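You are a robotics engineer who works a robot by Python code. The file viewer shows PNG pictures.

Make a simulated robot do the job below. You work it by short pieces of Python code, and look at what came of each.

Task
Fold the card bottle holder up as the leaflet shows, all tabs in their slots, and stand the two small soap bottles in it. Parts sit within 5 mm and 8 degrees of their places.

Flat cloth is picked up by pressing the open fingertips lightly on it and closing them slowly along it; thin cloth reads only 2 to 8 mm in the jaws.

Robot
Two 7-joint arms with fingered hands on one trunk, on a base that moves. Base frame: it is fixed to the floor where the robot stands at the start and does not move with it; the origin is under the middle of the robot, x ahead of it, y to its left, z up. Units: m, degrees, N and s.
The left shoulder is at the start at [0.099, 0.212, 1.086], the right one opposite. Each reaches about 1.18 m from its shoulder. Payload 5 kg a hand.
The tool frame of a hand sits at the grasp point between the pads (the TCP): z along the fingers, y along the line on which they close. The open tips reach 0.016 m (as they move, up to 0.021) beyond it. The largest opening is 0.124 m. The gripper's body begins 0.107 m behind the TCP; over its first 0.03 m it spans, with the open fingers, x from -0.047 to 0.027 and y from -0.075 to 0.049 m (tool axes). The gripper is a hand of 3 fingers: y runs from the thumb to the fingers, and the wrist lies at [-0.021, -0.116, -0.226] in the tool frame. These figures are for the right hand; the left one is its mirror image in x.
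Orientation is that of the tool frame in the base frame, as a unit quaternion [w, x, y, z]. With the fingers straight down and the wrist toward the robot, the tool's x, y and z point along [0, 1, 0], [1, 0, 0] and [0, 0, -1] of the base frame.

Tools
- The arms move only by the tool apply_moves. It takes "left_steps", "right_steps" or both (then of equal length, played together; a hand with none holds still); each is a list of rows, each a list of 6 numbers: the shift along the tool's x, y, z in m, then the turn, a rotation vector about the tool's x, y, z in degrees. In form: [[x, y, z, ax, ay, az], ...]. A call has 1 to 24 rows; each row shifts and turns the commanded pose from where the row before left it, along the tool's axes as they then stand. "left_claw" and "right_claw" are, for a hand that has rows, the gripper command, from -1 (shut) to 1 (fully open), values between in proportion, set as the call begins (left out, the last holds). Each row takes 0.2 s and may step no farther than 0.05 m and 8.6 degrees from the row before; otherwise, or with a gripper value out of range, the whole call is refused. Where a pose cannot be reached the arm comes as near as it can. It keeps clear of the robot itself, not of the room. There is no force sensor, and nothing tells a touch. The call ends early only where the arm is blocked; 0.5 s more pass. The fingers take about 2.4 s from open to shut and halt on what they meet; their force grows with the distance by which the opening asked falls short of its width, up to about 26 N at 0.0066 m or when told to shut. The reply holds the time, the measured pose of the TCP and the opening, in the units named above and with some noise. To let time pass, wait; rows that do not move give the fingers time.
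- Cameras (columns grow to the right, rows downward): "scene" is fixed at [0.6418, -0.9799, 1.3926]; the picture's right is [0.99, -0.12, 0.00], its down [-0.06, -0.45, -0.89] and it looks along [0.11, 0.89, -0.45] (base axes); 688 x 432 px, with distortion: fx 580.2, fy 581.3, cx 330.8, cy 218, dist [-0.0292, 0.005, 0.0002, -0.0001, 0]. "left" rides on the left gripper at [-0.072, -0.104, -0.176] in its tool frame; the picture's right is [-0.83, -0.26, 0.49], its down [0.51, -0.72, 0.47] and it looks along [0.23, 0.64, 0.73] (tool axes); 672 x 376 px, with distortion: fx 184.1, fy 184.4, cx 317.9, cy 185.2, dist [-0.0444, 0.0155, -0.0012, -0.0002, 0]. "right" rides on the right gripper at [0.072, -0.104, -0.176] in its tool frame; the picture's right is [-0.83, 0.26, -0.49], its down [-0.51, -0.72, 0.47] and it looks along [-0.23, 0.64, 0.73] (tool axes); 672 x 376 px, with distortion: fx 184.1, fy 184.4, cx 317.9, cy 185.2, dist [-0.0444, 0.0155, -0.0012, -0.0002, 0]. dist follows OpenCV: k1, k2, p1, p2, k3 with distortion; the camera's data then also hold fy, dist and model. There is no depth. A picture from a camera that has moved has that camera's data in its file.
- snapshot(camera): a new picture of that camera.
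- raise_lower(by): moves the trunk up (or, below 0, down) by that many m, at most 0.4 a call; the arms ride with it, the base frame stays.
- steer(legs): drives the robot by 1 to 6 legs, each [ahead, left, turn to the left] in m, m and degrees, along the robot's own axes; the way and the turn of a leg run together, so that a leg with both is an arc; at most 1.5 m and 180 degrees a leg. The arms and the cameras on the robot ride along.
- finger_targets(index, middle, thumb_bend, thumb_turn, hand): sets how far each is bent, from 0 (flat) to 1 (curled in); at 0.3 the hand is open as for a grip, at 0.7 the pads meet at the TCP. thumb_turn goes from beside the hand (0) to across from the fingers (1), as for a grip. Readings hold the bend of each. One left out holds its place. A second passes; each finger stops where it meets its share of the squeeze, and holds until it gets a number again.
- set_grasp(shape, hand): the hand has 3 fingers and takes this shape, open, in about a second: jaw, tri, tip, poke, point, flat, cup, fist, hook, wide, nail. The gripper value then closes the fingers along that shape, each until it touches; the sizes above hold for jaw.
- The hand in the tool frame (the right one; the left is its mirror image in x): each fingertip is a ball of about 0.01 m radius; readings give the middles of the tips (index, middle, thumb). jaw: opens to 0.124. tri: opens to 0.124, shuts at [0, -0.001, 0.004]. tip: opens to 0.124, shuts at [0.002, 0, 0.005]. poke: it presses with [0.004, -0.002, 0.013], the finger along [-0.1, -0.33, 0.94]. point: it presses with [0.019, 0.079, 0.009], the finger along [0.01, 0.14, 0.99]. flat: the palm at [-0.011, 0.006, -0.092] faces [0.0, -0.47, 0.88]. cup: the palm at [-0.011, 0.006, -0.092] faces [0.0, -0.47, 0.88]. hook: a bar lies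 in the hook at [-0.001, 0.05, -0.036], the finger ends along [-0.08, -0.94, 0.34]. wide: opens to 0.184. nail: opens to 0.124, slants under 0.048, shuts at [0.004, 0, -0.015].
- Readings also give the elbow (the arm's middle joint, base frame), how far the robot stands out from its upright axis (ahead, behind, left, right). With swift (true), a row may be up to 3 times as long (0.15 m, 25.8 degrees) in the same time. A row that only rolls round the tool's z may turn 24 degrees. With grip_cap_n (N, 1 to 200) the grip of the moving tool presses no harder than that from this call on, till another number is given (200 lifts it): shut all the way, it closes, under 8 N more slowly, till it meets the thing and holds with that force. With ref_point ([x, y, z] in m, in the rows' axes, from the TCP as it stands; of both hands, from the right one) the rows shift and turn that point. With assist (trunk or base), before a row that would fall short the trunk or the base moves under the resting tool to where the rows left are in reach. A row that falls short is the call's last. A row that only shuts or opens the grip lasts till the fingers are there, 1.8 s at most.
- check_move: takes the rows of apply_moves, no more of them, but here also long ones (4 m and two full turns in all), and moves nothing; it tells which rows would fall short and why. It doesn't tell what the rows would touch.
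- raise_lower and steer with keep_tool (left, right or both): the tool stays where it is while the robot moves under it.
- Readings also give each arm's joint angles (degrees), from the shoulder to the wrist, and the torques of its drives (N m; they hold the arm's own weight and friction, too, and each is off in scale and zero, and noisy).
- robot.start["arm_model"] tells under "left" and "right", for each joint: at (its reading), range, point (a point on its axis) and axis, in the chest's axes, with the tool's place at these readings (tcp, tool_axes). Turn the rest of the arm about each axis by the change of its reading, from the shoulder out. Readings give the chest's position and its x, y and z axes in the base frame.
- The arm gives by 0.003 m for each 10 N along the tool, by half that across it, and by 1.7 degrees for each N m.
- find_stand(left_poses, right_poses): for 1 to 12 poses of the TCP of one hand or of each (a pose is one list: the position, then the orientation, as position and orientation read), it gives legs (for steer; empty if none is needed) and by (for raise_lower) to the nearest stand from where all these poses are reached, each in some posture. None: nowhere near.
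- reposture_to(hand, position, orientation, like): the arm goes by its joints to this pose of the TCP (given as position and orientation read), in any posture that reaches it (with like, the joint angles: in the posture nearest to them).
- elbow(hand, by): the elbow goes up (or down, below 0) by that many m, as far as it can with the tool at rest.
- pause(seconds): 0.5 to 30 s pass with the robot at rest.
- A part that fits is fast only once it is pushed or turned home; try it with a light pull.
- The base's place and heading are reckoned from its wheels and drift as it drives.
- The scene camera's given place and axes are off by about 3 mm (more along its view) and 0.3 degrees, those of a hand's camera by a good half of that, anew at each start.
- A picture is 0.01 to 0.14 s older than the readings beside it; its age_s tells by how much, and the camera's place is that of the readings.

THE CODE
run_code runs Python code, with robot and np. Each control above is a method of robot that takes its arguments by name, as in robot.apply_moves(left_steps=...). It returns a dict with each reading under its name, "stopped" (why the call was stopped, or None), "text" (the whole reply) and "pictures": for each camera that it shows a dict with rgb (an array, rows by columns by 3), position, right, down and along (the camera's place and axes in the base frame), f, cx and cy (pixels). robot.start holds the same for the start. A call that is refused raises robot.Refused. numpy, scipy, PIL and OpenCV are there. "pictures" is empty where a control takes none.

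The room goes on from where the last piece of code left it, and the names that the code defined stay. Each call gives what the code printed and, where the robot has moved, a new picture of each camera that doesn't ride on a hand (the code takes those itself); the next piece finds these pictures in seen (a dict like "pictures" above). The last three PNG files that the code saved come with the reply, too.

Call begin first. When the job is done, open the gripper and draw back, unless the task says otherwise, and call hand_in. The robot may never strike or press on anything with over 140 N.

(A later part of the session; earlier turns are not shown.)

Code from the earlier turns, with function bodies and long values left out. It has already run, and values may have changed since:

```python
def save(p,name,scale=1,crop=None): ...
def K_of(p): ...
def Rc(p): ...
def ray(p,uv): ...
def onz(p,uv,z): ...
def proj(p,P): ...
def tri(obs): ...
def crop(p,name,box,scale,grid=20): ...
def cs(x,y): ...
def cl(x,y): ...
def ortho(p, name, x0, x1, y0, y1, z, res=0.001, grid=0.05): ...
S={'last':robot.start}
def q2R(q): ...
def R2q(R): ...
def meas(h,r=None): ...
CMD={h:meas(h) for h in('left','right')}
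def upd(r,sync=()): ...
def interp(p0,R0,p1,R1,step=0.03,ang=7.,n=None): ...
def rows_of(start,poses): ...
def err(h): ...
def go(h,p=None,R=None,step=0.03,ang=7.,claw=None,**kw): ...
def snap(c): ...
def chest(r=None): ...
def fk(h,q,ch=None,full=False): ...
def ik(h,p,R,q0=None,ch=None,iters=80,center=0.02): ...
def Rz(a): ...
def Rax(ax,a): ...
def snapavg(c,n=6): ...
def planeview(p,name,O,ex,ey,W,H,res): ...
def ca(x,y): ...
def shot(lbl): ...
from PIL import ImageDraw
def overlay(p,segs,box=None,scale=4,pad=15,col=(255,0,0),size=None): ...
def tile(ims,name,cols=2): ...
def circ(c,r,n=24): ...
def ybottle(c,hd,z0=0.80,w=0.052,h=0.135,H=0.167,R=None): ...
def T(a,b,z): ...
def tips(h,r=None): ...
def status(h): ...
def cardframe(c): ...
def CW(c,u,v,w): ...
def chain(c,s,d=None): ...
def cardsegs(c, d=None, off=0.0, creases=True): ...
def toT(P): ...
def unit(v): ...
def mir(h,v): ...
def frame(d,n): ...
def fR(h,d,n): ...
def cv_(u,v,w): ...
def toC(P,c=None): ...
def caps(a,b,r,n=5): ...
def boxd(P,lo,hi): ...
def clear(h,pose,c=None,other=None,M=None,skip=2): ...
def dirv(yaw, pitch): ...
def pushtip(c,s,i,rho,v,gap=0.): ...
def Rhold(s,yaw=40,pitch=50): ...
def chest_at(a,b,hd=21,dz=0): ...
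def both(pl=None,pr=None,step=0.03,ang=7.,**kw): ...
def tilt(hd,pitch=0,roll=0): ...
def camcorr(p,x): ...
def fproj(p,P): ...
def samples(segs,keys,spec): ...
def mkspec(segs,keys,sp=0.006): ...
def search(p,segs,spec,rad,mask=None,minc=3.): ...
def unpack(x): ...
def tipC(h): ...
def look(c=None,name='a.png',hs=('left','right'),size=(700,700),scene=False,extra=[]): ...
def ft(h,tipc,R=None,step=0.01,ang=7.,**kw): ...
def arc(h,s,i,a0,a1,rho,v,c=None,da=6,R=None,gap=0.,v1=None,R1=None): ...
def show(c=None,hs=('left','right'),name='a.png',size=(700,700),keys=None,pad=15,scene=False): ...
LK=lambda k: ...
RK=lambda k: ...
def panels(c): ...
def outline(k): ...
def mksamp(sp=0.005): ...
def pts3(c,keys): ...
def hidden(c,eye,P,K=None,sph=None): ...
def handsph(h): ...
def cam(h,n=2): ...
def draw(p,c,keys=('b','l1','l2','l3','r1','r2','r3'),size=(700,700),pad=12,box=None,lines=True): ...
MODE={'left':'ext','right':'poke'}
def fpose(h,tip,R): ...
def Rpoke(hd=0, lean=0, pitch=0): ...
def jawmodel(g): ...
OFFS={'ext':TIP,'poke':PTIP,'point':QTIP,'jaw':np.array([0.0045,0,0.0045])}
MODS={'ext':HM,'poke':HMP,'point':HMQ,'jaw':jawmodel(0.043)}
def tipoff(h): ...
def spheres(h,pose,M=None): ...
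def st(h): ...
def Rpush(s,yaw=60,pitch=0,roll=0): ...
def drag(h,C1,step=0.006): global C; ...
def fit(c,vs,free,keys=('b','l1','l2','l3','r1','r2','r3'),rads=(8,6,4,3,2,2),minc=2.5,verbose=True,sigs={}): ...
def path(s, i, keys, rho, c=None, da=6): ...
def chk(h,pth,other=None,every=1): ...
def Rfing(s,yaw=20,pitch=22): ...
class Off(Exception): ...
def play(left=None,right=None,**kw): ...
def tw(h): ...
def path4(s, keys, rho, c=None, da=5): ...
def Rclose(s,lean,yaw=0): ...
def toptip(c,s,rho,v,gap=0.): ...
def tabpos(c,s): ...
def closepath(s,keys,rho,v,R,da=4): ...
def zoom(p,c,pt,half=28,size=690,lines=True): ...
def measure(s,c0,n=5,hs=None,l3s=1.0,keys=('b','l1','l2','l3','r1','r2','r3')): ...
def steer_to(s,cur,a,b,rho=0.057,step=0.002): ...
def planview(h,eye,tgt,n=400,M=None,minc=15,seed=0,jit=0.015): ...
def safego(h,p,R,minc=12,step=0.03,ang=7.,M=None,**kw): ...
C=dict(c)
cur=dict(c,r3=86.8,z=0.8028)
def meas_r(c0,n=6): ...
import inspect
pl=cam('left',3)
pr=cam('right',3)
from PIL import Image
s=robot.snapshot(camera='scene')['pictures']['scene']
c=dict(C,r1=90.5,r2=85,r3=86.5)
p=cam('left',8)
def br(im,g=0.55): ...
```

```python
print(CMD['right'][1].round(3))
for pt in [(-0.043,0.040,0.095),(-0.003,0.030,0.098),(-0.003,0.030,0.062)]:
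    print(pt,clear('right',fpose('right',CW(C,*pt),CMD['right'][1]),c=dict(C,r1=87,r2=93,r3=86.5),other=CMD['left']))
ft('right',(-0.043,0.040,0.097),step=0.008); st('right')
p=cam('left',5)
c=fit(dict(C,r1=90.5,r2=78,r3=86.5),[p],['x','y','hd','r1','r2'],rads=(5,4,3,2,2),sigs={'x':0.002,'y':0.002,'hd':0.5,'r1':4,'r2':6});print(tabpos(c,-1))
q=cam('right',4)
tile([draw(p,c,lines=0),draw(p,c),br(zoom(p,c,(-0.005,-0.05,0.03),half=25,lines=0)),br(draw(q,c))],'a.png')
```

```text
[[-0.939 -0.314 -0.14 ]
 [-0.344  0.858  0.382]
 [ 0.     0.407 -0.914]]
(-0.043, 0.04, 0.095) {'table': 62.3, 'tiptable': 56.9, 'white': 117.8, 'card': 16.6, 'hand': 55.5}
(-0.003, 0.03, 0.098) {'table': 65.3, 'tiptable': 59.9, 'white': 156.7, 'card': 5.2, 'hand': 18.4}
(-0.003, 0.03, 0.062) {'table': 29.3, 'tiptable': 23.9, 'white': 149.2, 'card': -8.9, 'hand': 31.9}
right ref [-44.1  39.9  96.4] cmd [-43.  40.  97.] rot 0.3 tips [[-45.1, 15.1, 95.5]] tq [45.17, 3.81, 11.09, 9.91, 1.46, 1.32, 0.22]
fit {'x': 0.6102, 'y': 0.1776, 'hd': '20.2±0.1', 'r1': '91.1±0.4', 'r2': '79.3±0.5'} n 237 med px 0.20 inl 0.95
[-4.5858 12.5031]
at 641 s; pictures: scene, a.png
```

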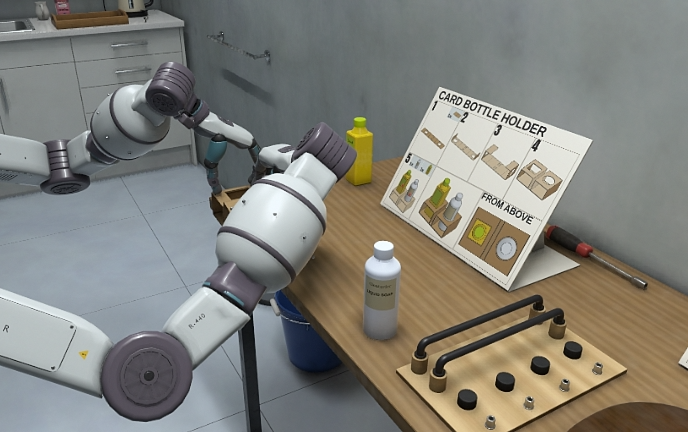

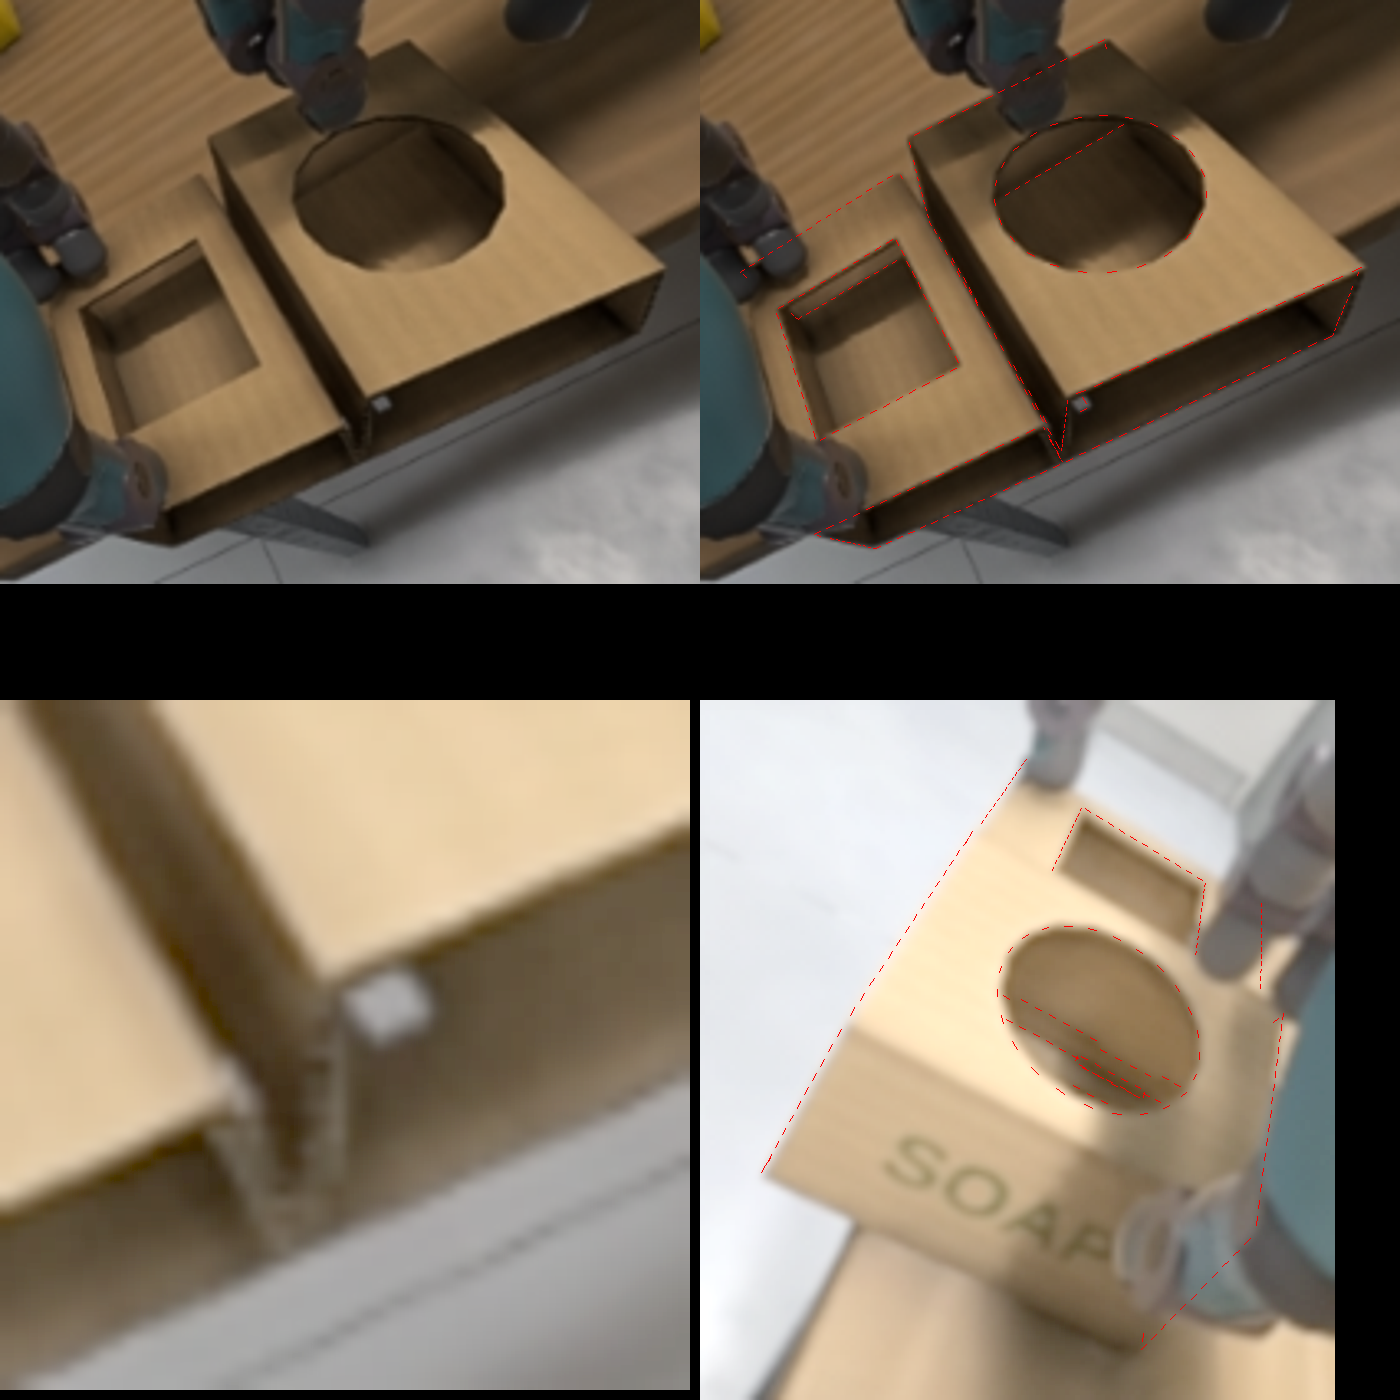

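```python
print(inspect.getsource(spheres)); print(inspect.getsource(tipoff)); print(MODS.keys()); print(np.round(np.array(MODS['mid']),3) if not callable(MODS['mid']) else 'callable')
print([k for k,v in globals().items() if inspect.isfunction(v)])
```

```text
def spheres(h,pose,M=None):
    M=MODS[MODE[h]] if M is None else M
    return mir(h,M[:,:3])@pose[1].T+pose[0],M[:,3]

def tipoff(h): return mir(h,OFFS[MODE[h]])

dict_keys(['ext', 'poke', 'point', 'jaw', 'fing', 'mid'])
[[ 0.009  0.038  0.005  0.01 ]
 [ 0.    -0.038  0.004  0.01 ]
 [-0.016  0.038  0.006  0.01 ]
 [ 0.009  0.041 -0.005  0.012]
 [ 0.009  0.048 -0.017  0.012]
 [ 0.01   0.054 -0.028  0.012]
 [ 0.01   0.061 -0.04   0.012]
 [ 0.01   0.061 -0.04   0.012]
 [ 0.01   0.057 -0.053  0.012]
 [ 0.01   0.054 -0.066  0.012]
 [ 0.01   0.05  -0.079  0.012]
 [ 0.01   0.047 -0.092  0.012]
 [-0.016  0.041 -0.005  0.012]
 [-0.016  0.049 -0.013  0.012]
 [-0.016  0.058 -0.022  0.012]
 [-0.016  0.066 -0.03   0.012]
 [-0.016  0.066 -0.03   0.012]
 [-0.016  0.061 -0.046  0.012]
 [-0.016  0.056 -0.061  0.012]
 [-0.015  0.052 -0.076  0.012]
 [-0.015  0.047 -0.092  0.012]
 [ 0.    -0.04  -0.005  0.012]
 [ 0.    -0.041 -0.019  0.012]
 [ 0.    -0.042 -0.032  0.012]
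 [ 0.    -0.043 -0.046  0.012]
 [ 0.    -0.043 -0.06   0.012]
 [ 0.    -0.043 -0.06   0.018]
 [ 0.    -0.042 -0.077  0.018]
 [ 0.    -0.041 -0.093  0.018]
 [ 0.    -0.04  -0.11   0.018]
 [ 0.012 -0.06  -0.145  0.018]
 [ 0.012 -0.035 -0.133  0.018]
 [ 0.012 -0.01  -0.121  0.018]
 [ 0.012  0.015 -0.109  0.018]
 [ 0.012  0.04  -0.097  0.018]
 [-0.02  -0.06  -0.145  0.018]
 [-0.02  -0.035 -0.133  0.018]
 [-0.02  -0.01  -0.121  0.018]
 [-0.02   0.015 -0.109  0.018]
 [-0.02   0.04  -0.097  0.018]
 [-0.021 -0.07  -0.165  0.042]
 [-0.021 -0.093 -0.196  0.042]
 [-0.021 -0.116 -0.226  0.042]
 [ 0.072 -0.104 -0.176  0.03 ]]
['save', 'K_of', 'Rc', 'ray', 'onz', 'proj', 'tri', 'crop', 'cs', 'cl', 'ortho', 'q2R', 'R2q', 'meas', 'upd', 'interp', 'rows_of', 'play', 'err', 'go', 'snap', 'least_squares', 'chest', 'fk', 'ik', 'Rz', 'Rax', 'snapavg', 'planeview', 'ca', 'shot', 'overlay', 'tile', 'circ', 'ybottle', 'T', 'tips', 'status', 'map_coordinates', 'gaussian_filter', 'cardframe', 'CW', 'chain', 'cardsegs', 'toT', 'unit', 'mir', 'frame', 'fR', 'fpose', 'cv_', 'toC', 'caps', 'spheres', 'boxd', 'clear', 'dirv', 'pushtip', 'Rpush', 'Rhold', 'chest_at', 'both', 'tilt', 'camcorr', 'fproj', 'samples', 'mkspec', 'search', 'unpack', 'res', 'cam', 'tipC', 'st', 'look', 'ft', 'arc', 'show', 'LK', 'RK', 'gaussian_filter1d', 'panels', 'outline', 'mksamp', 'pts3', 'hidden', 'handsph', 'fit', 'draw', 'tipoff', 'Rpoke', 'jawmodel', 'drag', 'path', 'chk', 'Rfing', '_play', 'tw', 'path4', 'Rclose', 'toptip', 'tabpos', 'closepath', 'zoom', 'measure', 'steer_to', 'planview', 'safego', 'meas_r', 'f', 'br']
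at 641 s; pictures: none, as the robot has not moved
```

```python
cc=dict(C,r1=87,r2=93,r3=86.5)
for claw in (0.5,0.65,0.8):
  g=0.041+0.031*claw
  for lean in (14,18,22):
    M=jawmodel(g);R=Rclose(-1,lean)
    off=np.array([-0.0158,g,0.0047])
    o=[]
    for pt in [(-0.003,0.030,0.09),(-0.004,0.030,0.062)]:
        pose=(CW(C,*pt)-R@off,R)
        Ms=M[M[:,1]<0]
        o.append((clear('right',pose,c=cc,other=CMD['left'],M=M)['hand'],clear('right',pose,c=cc,M=Ms,skip=0)))
    print(claw,lean,o, (toC(pose[0]+R@np.array([0,-g,0.004]))*1000).round())
```

```text
0.5 14 [(25.9, {'table': 55.5, 'tiptable': 55.5, 'white': 176.4, 'card': 9.9}), (32.7, {'table': 27.5, 'tiptable': 27.5, 'white': 166.1, 'card': 10.9})] [-114.   14.   35.]
0.5 18 [(27.6, {'table': 47.9, 'tiptable': 47.9, 'white': 159.2, 'card': 6.7}), (35.1, {'table': 19.9, 'tiptable': 19.9, 'white': 150.5, 'card': 9.2})] [-112.   14.   28.]
0.5 22 [(29.5, {'table': 40.5, 'tiptable': 40.5, 'white': 143.5, 'card': 4.5}), (37.6, {'table': 12.5, 'tiptable': 12.5, 'white': 136.7, 'card': 6.9})] [-109.   14.   20.]
0.65 14 [(27.7, {'table': 53.3, 'tiptable': 53.3, 'white': 171.8, 'card': 18.2}), (34.4, {'table': 25.3, 'tiptable': 25.3, 'white': 161.5, 'card': 20.1})] [-123.   14.   33.]
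0.65 18 [(29.5, {'table': 45.1, 'tiptable': 45.1, 'white': 154.6, 'card': 15.7}), (36.8, {'table': 17.1, 'tiptable': 17.1, 'white': 145.8, 'card': 18.2})] [-121.   14.   25.]
0.65 22 [(31.5, {'table': 37.0, 'tiptable': 37.0, 'white': 138.9, 'card': 13.3}), (39.2, {'table': 9.0, 'tiptable': 9.0, 'white': 132.2, 'card': 15.7})] [-118.   14.   17.]
0.8 14 [(29.6, {'table': 51.0, 'tiptable': 51.0, 'white': 167.2, 'card': 26.9}), (36.2, {'table': 23.0, 'tiptable': 23.0, 'white': 156.9, 'card': 29.2})] [-132.   14.   31.]
0.8 18 [(31.5, {'table': 42.2, 'tiptable': 42.2, 'white': 149.9, 'card': 24.7}), (38.5, {'table': 14.2, 'tiptable': 14.2, 'white': 141.2, 'card': 27.2})] [-129.   14.   22.]
0.8 22 [(33.5, {'table': 33.6, 'tiptable': 33.6, 'white': 134.3, 'card': 22.1}), (40.8, {'table': 5.6, 'tiptable': 5.6, 'white': 127.7, 'card': 24.5})] [-126.   14.   13.]
at 641 s; pictures: none, as the robot has not moved
```

```python
C.update(x=0.6104,y=0.1776,hd=20.25,r1=91.1,r2=79.3,r3=86.5)
ft('right',(-0.043,0.036,0.105),step=0.01)
go('right',claw=0.55); go('right',claw=0.55)
upd(robot.pause(seconds=0.8))
F=np.array(S['last']['right_fingertips']);print(F)
g=F[1,1]
OFFS['mid2']=(F[0]+F[1])/2;MODS['mid2']=jawmodel(g);MODE['right']='mid2'
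Rc2=Rclose(-1,18)
ft('right',(-0.002,0.018,0.095),R=Rc2,step=0.012);st('right')
ft('right',(-0.002,0.018,0.079),step=0.004);st('right');print((toC(tips('right'))*1000).round(1))
def shotr(c,free=('r1','r2'),n=6,sig=3):
    p=cam('left',n);q=cam('right',4)
    c2=fit(c,[p],list(free),rads=(4,3,2,2),sigs={'x':0.001,'y':0.001,'hd':0.3,'r1':sig,'r2':sig,'r3':2});print('tab',tabpos(c2,-1).round(1))
    uv=fproj(p,CW(c,-0.005,-0.05,0.025)[None])[0];box=[int(uv[0]-22),int(uv[1]-22),int(uv[0]-22)+44,int(uv[1]-22)+44]
    a=br(draw(p,c2,box=box,size=(690,690),lines=0));b=br(draw(p,c2,box=box,size=(690,690),lines=1));d=ImageDraw.Draw(b);sc=690/44
    f=lambda *q:tuple((fproj(p,CW(c2,*q)[None])[0]+.5-box[:2])*sc)
    for s in(1,-1): d.line([f(s*0.008,-0.06,0),f(s*0.008,-0.03,0)],fill=(0,255,0))
    tile([a,b,draw(p,c2),br(draw(q,c2))],'a.png');S['vs']=[p,q];return c2
c=shotr(C)
```

```text
[[ 0.009   0.058   0.005 ]
 [-0.0162  0.0571  0.0053]
 [-0.0004 -0.0583  0.0036]]
right ref [-1.9 17.1 93.7] cmd [-2. 18. 95.] rot 0.3 tips [[-1.5, 4.5, 93.9]] tq [45.6, 3.19, 12.13, 8.98, 1.28, 1.36, 0.22]
right ref [-0.9 18.1 78.9] cmd [-2. 18. 79.] rot 0.3 tips [[-0.6, 5.5, 79.1]] tq [45.43, 3.49, 12.05, 9.69, 1.03, 1.34, 0.47]
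[[  -0.6    5.5   79.1]
 [  -1.3   30.7   78.6]
 [-111.5   15.3   44.4]]
fit {'r1': '91.2±0.3', 'r2': '79.5±0.4'} n 215 med px 0.25 inl 0.91
tab [-4.5 12.1]
at 647 s; pictures: scene, a.png
```

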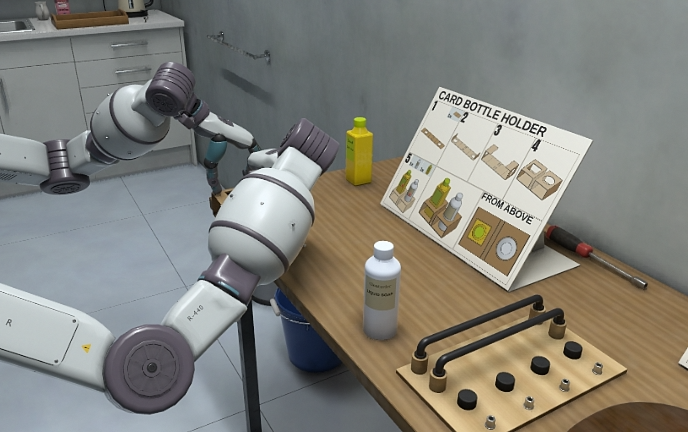

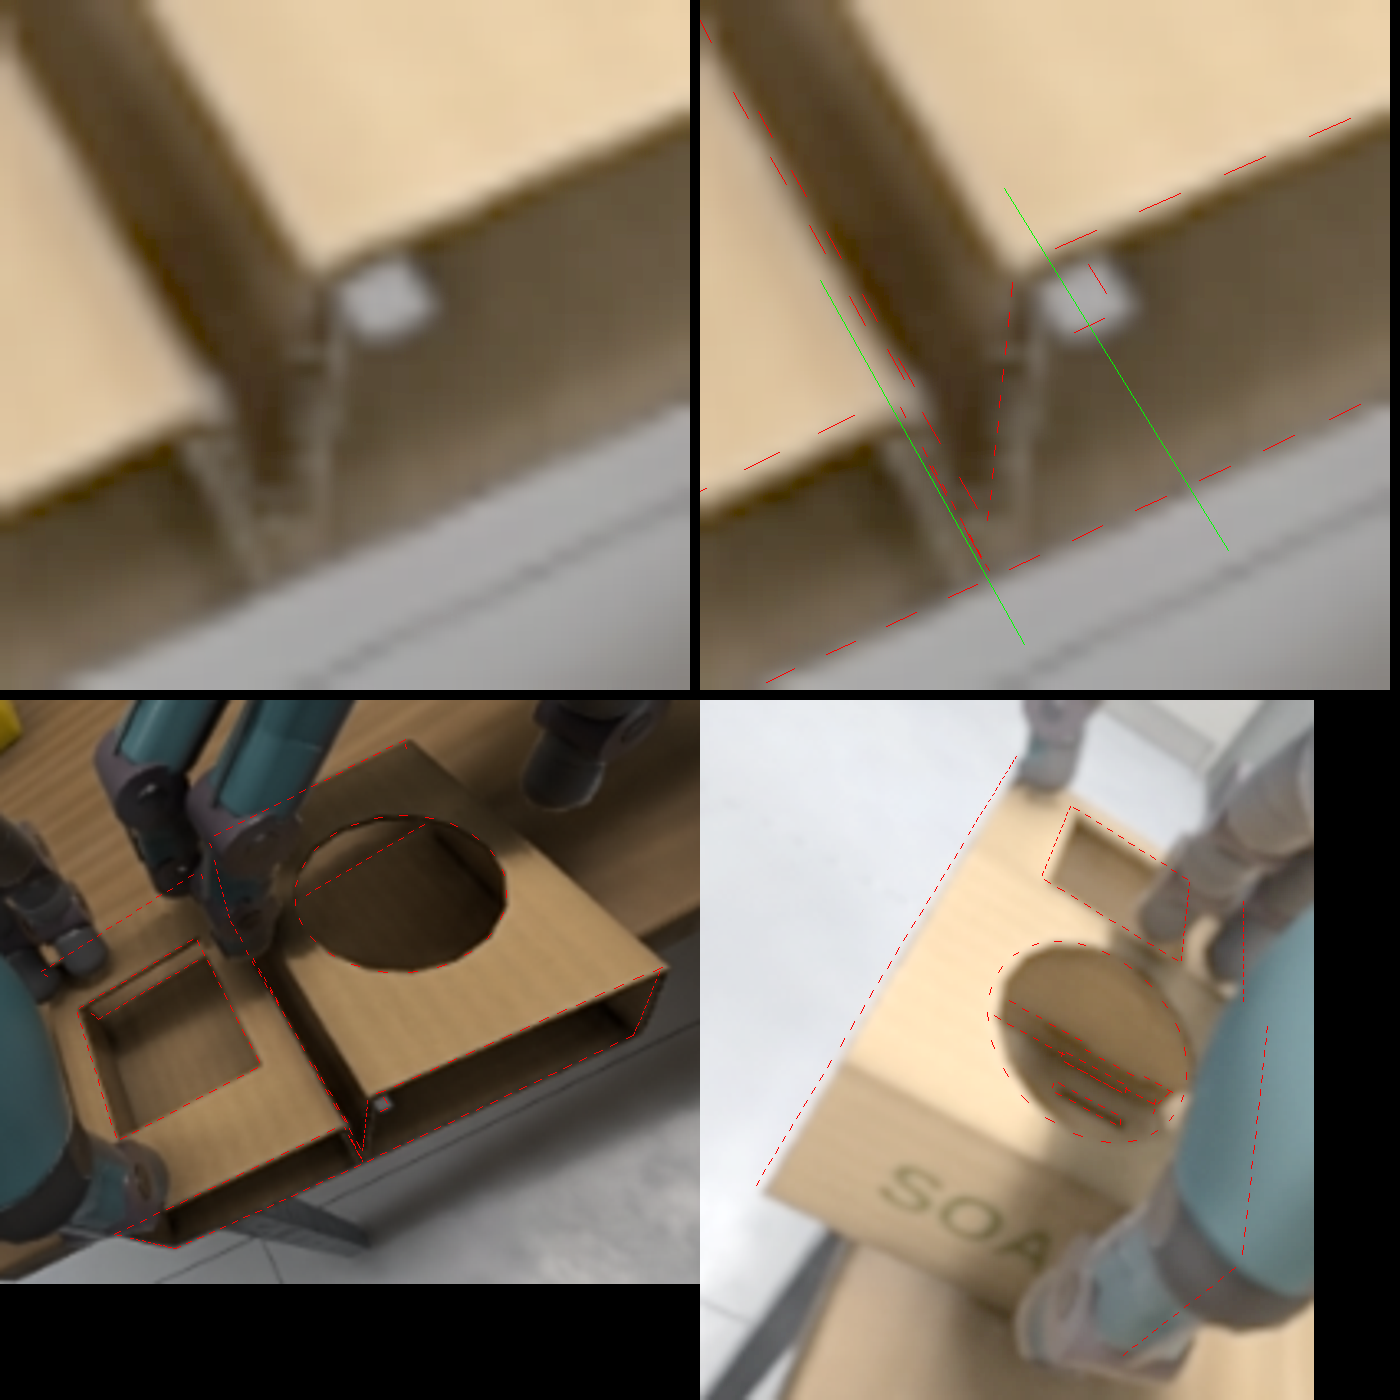

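```python
ft('right',(-0.003,0.018,0.075),step=0.002)
ft('right',(-0.0055,0.018,0.071),step=0.002);st('right');print((toC(tips('right'))*1000).round(1))
c=shotr(dict(C,r1=89,r2=85))
```

```text
right ref [-5.5 18.4 69.5] cmd [-5.5 18.  71. ] rot 0.3 tips [[-4.9, 7.9, 69.8]] tq [45.51, 2.43, 11.77, 8.9, 1.1, 1.09, 0.22]
[[  -4.9    7.9   69.8]
 [  -5.3   31.    70.2]
 [-116.1   15.5   35. ]]
fit {'r1': '90.3±0.4', 'r2': '85.7±0.6'} n 214 med px 0.37 inl 0.80
tab [0.6 3.8]
at 649 s; pictures: scene, a.png
```

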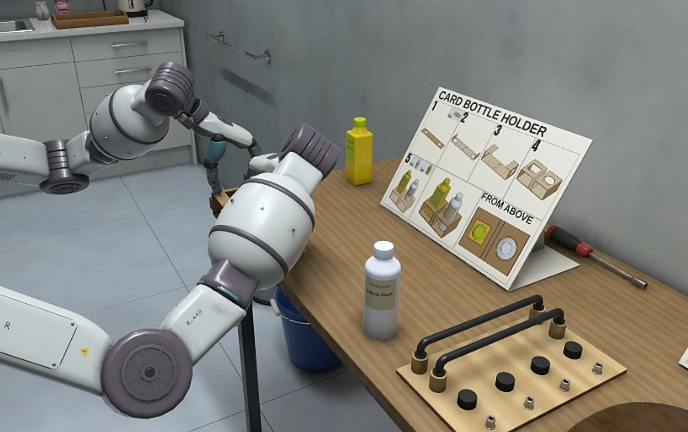

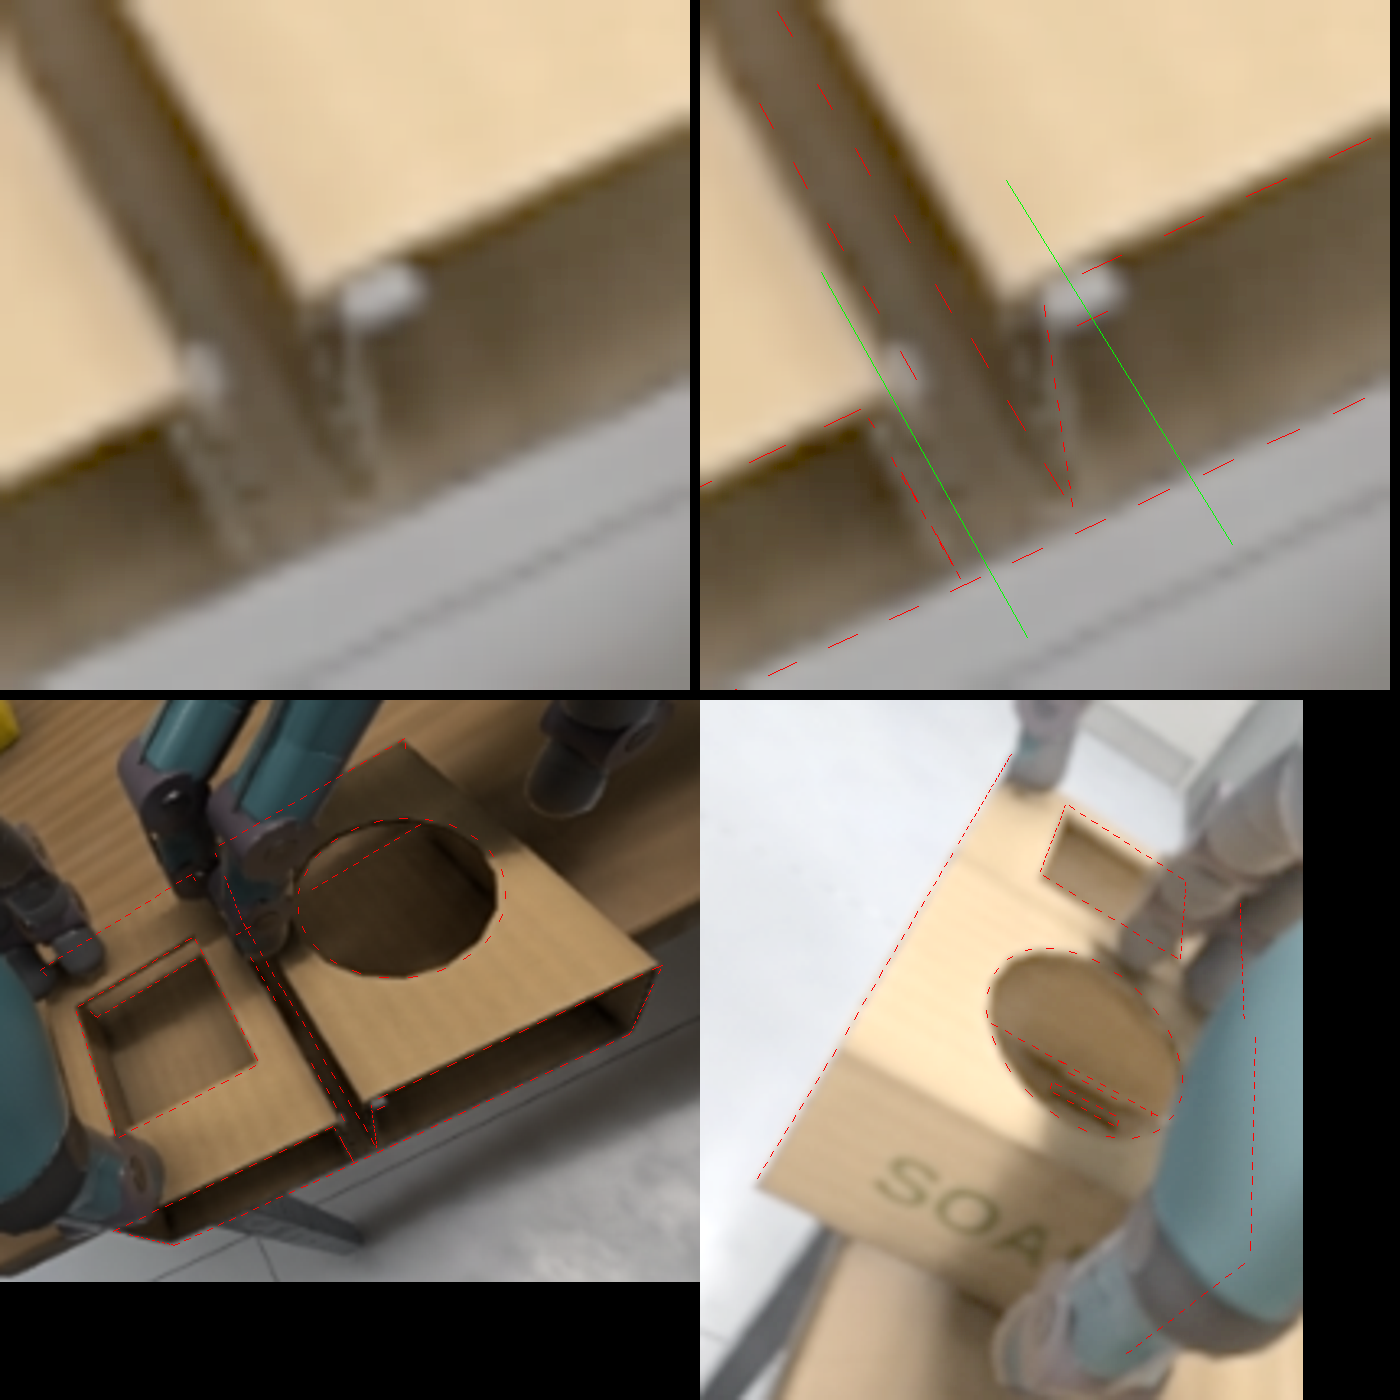

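```python
ft('right',(-0.006,0.016,0.095),step=0.008)
ft('right',(-0.012,0.006,0.125),R=Rclose(-1,16),step=0.012)
go('right',claw=-0.41);upd(robot.pause(seconds=1.2))
F=np.array(S['last']['right_fingertips']);print(F)
g=F[1,1]
OFFS['mid2']=(F[0]+F[1])/2;MODS['mid2']=jawmodel(g)
st('right');print((toC(tips('right'))*1000).round(1))
for pt in [(-0.008,0.003,0.10),(-0.008,0.003,0.07)]:
    print(clear('right',fpose('right',CW(C,*pt),CMD['right'][1]),other=CMD['left']))
c=shotr(dict(C),free=('x','y','hd','r1','r2'))
```

```text
[[ 0.0095  0.0267  0.0045]
 [-0.0173  0.0278  0.005 ]
 [ 0.0001 -0.0293  0.0046]]
right ref [-41.2   5.3 117.2] cmd [-41.2   6.3 117. ] rot 0.2 tips [[-41.9, -8.1, 117.3]] tq [45.66, 3.22, 12.73, 8.2, 1.05, 1.25, 0.22]
[[-41.9  -8.1 117.3]
 [-40.6  18.7 117.1]
 [-95.7   1.4 101.9]]
{'table': 83.8, 'tiptable': 77.7, 'white': 196.2, 'card': 17.3, 'hand': 16.9}
{'table': 53.8, 'tiptable': 47.7, 'white': 185.9, 'card': -11.0, 'hand': 31.3}
fit {'x': 0.6108, 'y': 0.1785, 'hd': '20.4±0.1', 'r1': '91.4±0.4', 'r2': '79.6±0.5'} n 231 med px 0.22 inl 0.92
tab [-4.4 11.6]
at 654 s; pictures: scene, a.png
```

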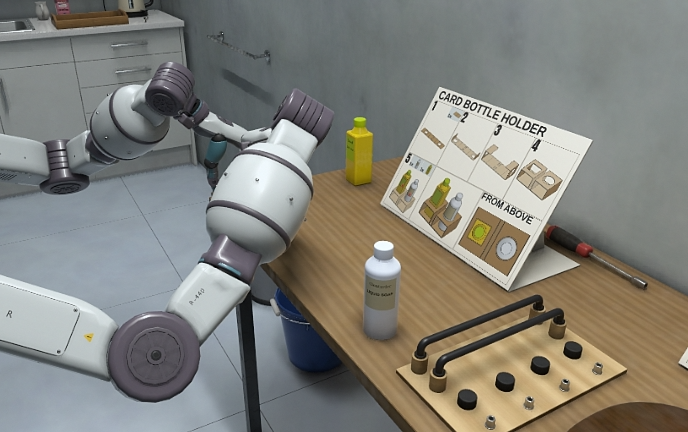

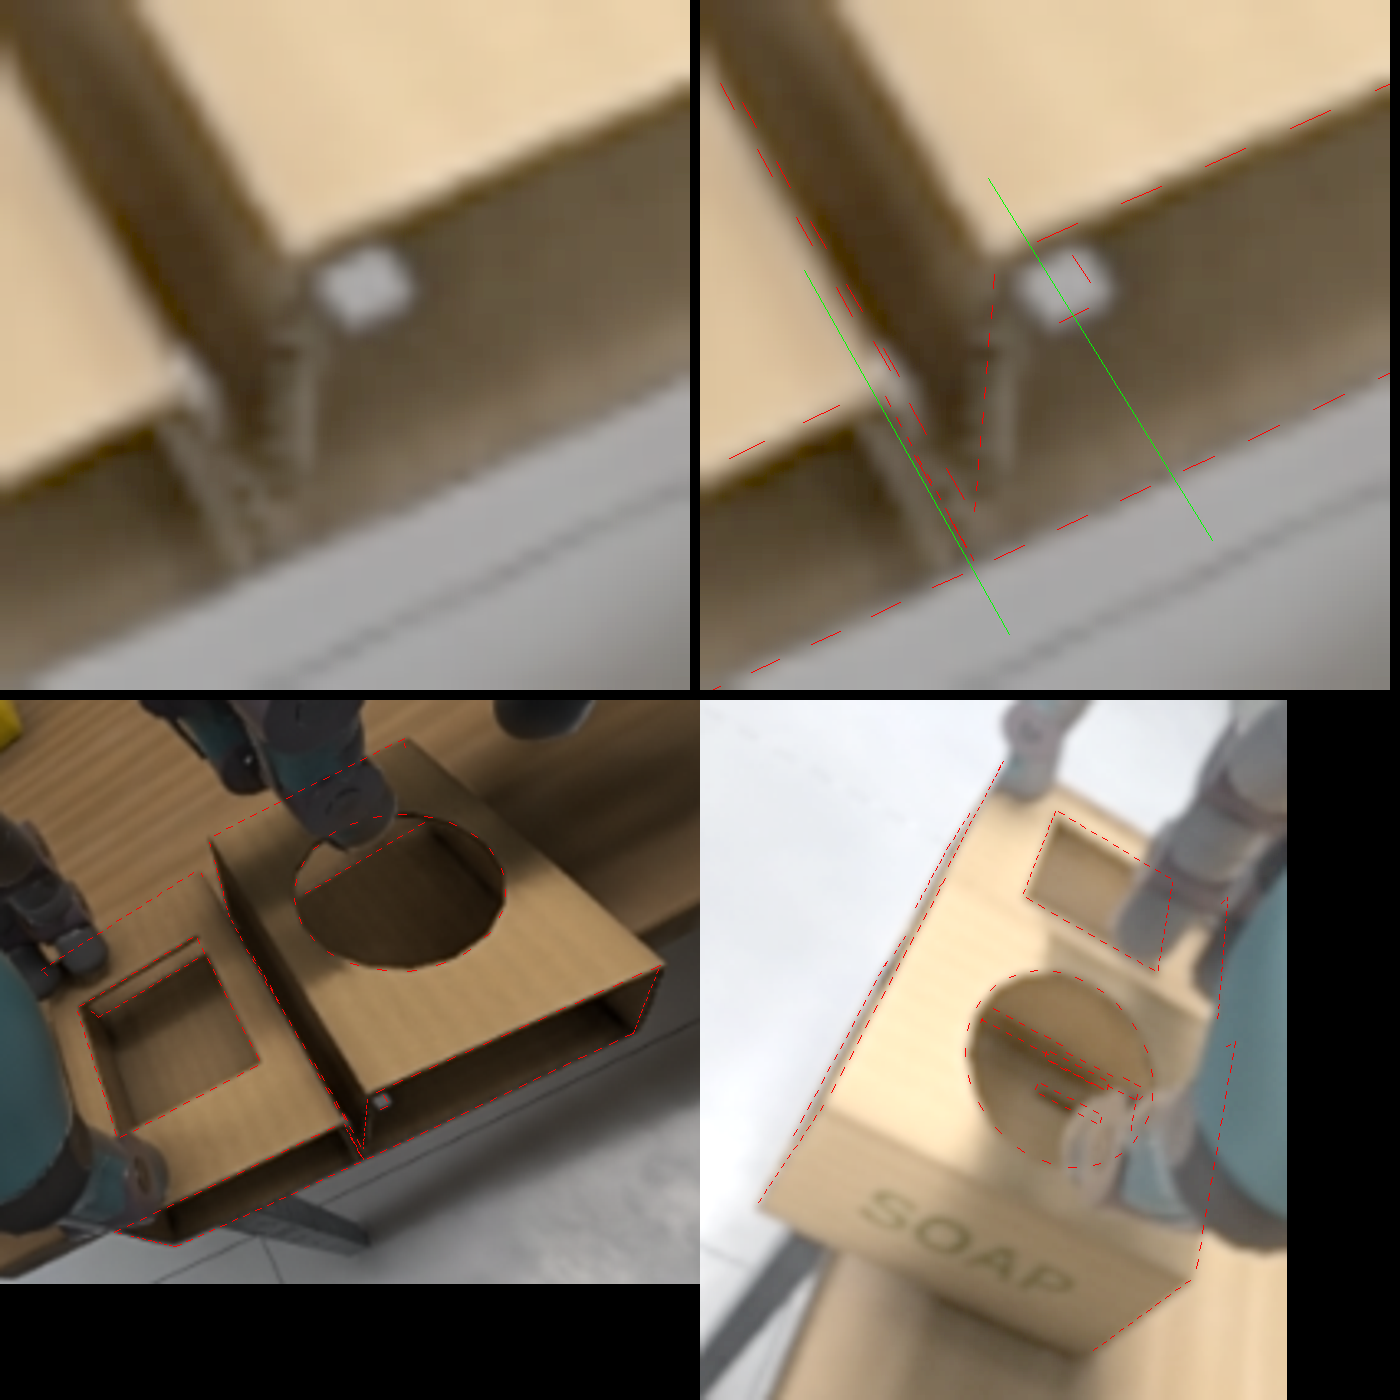

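```python
C.update({k:c[k] for k in('x','y','hd','r1','r2')})
ft('right',(-0.008,0.004,0.105),step=0.012)
ft('right',(-0.008,0.004,0.082),step=0.006)
ft('right',(-0.008,0.004,0.073),step=0.003);st('right');print((toC(tips('right'))*1000).round(1))
c=shotr(dict(C,r2=83),free=('x','y','hd','r1','r2'))
```

```text
right ref [-8.6  4.6 73.5] cmd [-8.  4. 73.] rot 0.2 tips [[-7.6, -8.4, 73.1]] tq [44.42, 3.21, 12.59, 8.45, 1.05, 1.16, 0.31]
[[ -7.6  -8.4  73.1]
 [ -8.   18.   73.4]
 [-63.    0.6  58.2]]
fit {'x': 0.6107, 'y': 0.1785, 'hd': '20.3±0.1', 'r1': '92.1±0.5', 'r2': '80.6±0.7'} n 200 med px 0.20 inl 0.91
tab [-3.8  8.9]
at 658 s; pictures: scene, a.png
```

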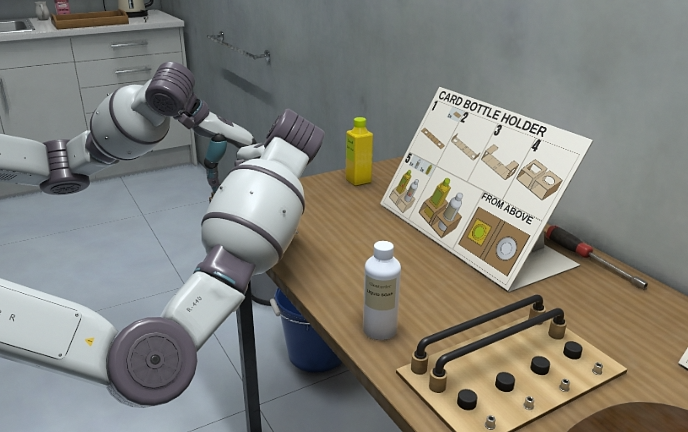

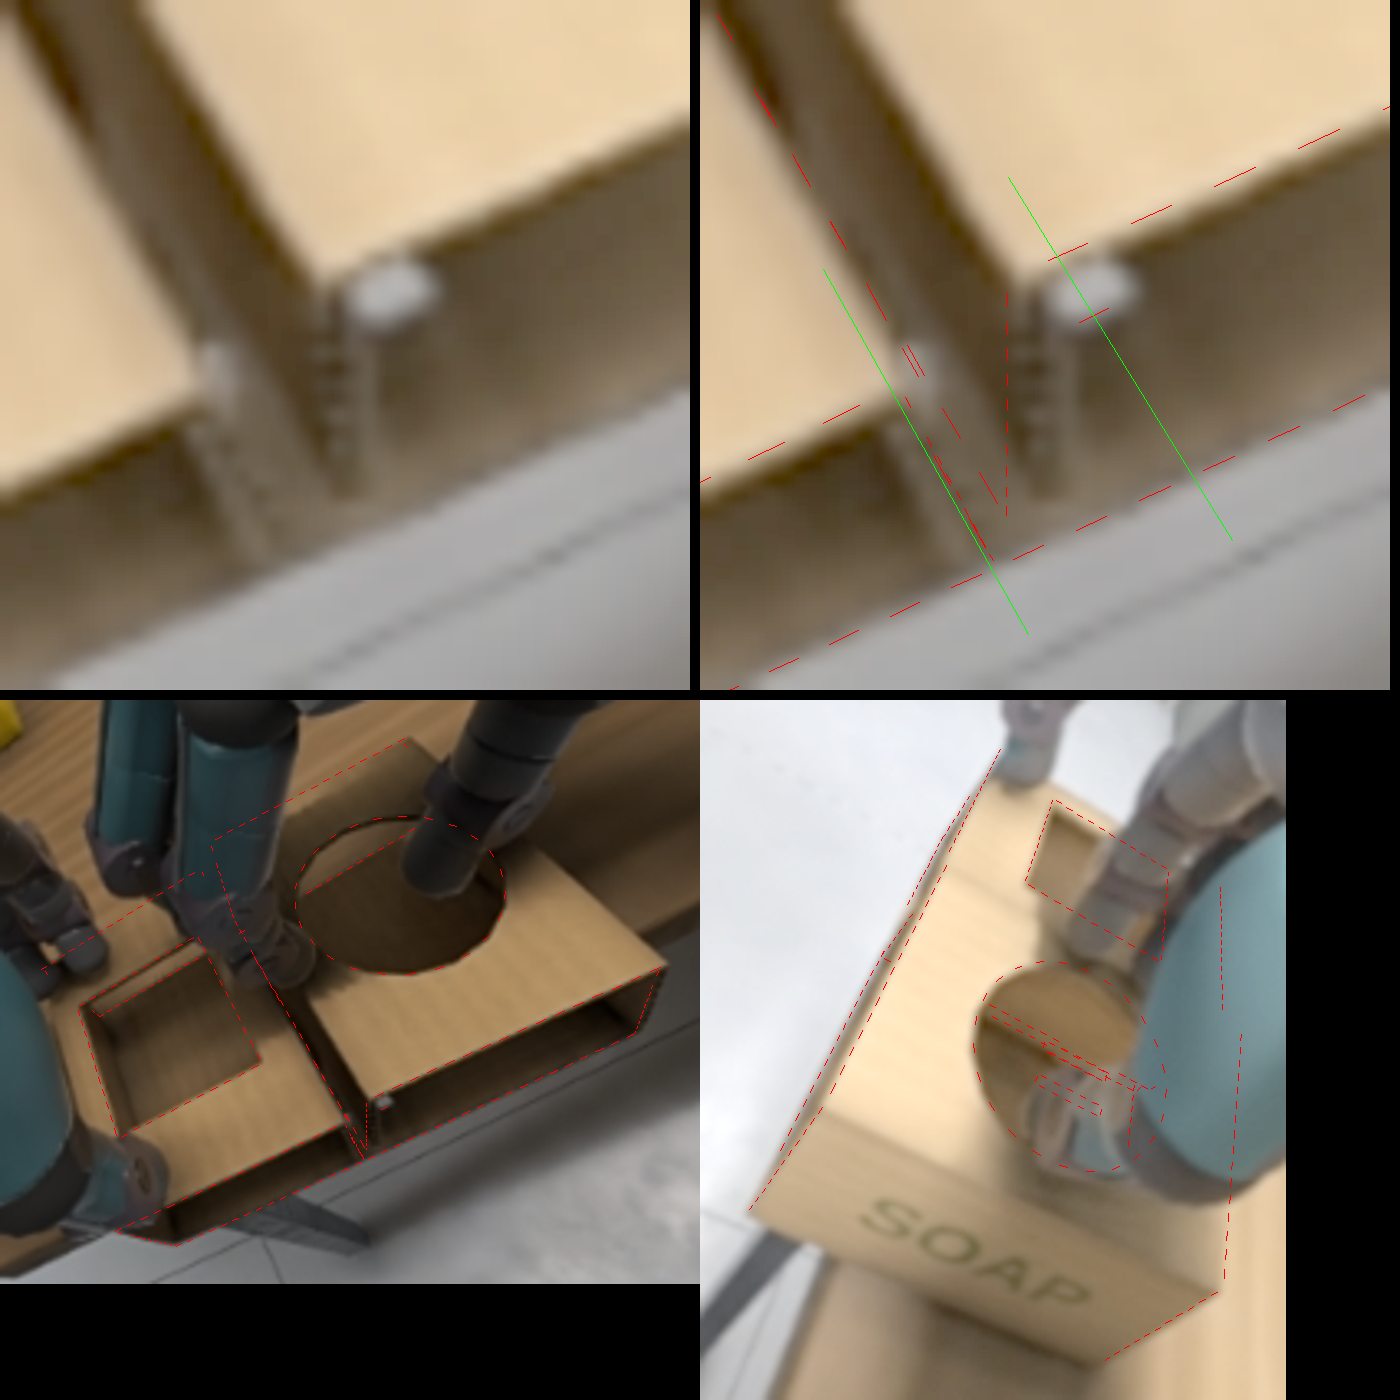

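```python
ft('right',(-0.010,0.004,0.070),step=0.002)
ft('right',(-0.014,0.004,0.070),step=0.002);st('right');print((toC(tips('right'))*1000).round(1))
c=shotr(dict(C,r1=90,r2=86),free=('x','y','hd','r1','r2'))
```

```text
right ref [-14.4   5.5  70.4] cmd [-14.   4.  70.] rot 0.2 tips [[-13.4, -7.5, 70.1]] tq [45.73, 4.43, 13.05, 7.72, 0.79, 1.01, 0.24]
[[-13.4  -7.5  70.1]
 [-13.8  17.5  70.4]
 [-68.4   2.5  56.1]]
fit {'x': 0.6114, 'y': 0.1785, 'hd': '20.3±0.1', 'r1': '86.2±0.5', 'r2': '90.5±0.7'} n 196 med px 0.19 inl 0.89
tab [5.2 2.6]
at 660 s; pictures: scene, a.png
```

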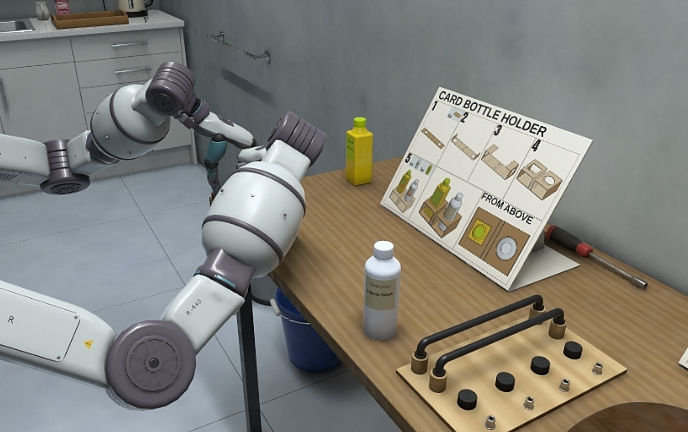

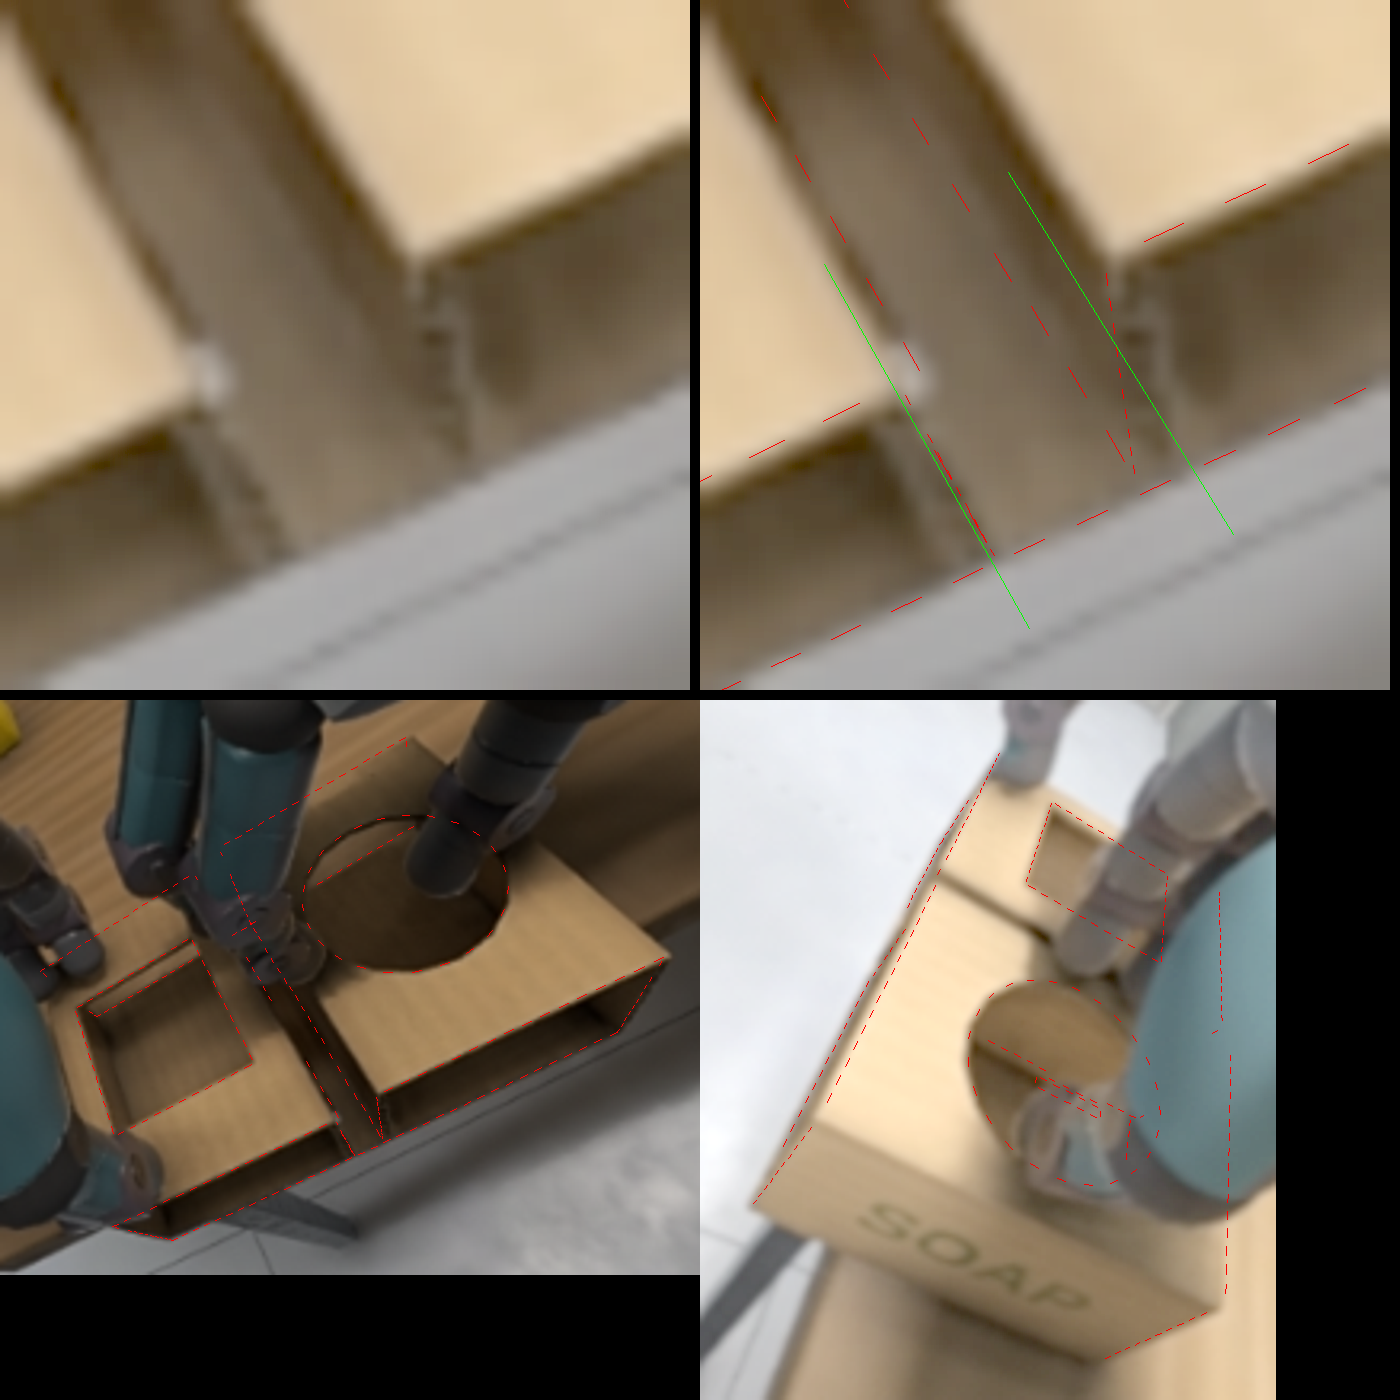

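```python
def edgeview(c,n=10,name='a.png',half=16):
    p=cam('left',n);S['pe']=p
    uv=fproj(p,CW(c,-0.006,-0.055,0.02)[None])[0];box=[int(uv[0]-half),int(uv[1]-half),int(uv[0]-half)+2*half,int(uv[1]-half)+2*half]
    im=np.array(draw(p,c,box=box,size=(690,690),lines=0)).astype(float)
    im=Image.fromarray((np.clip((im-25)/110,0,1)**0.8*255).astype(np.uint8));b=im.copy();d=ImageDraw.Draw(b);sc=690/(2*half)
    f=lambda *q:tuple((fproj(p,CW(c,*q)[None])[0]+.5-box[:2])*sc)
    for s in(1,-1):
        pp,e,n_,L=chain(c,s)[2];q=pp+L*e
        for k in(-1,1):
            a_=pp+k*n_*0.00125;b_=q+k*n_*0.00125
            d.line([f(s*a_[0],-0.055,a_[1]-0.00125),f(s*b_[0],-0.055,b_[1]-0.00125)],fill=(255,0,0))
        a_=q+n_*0.00125;b_=q-n_*0.00125;d.line([f(s*a_[0],-0.055,a_[1]-0.00125),f(s*b_[0],-0.055,b_[1]-0.00125)],fill=(255,0,0))
        for k in(-1,1): d.line([f(s*0.008+k*0.00235,-0.055,0),f(s*0.008+k*0.00235,-0.055,0.012)],fill=(0,255,0))
    d.line([f(0.02,-0.055,0),f(-0.02,-0.055,0)],fill=(0,255,0))
    tile([im,b],name)
edgeview(c);print(c,(toC(np.array(S['pe']['position']),c)*1000).round())
```

```text
{'x': 0.6113512580941772, 'y': 0.1785029246583043, 'z': 0.8027, 'hd': 20.26304130065133, 'l1': 93.5, 'l2': 86.3, 'l3': 94.7, 'r3': 86.5, 'r1': 86.19516807936776, 'r2': 90.50908861836417} [ -11. -104.  244.]
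at 660 s; pictures: a.png
```

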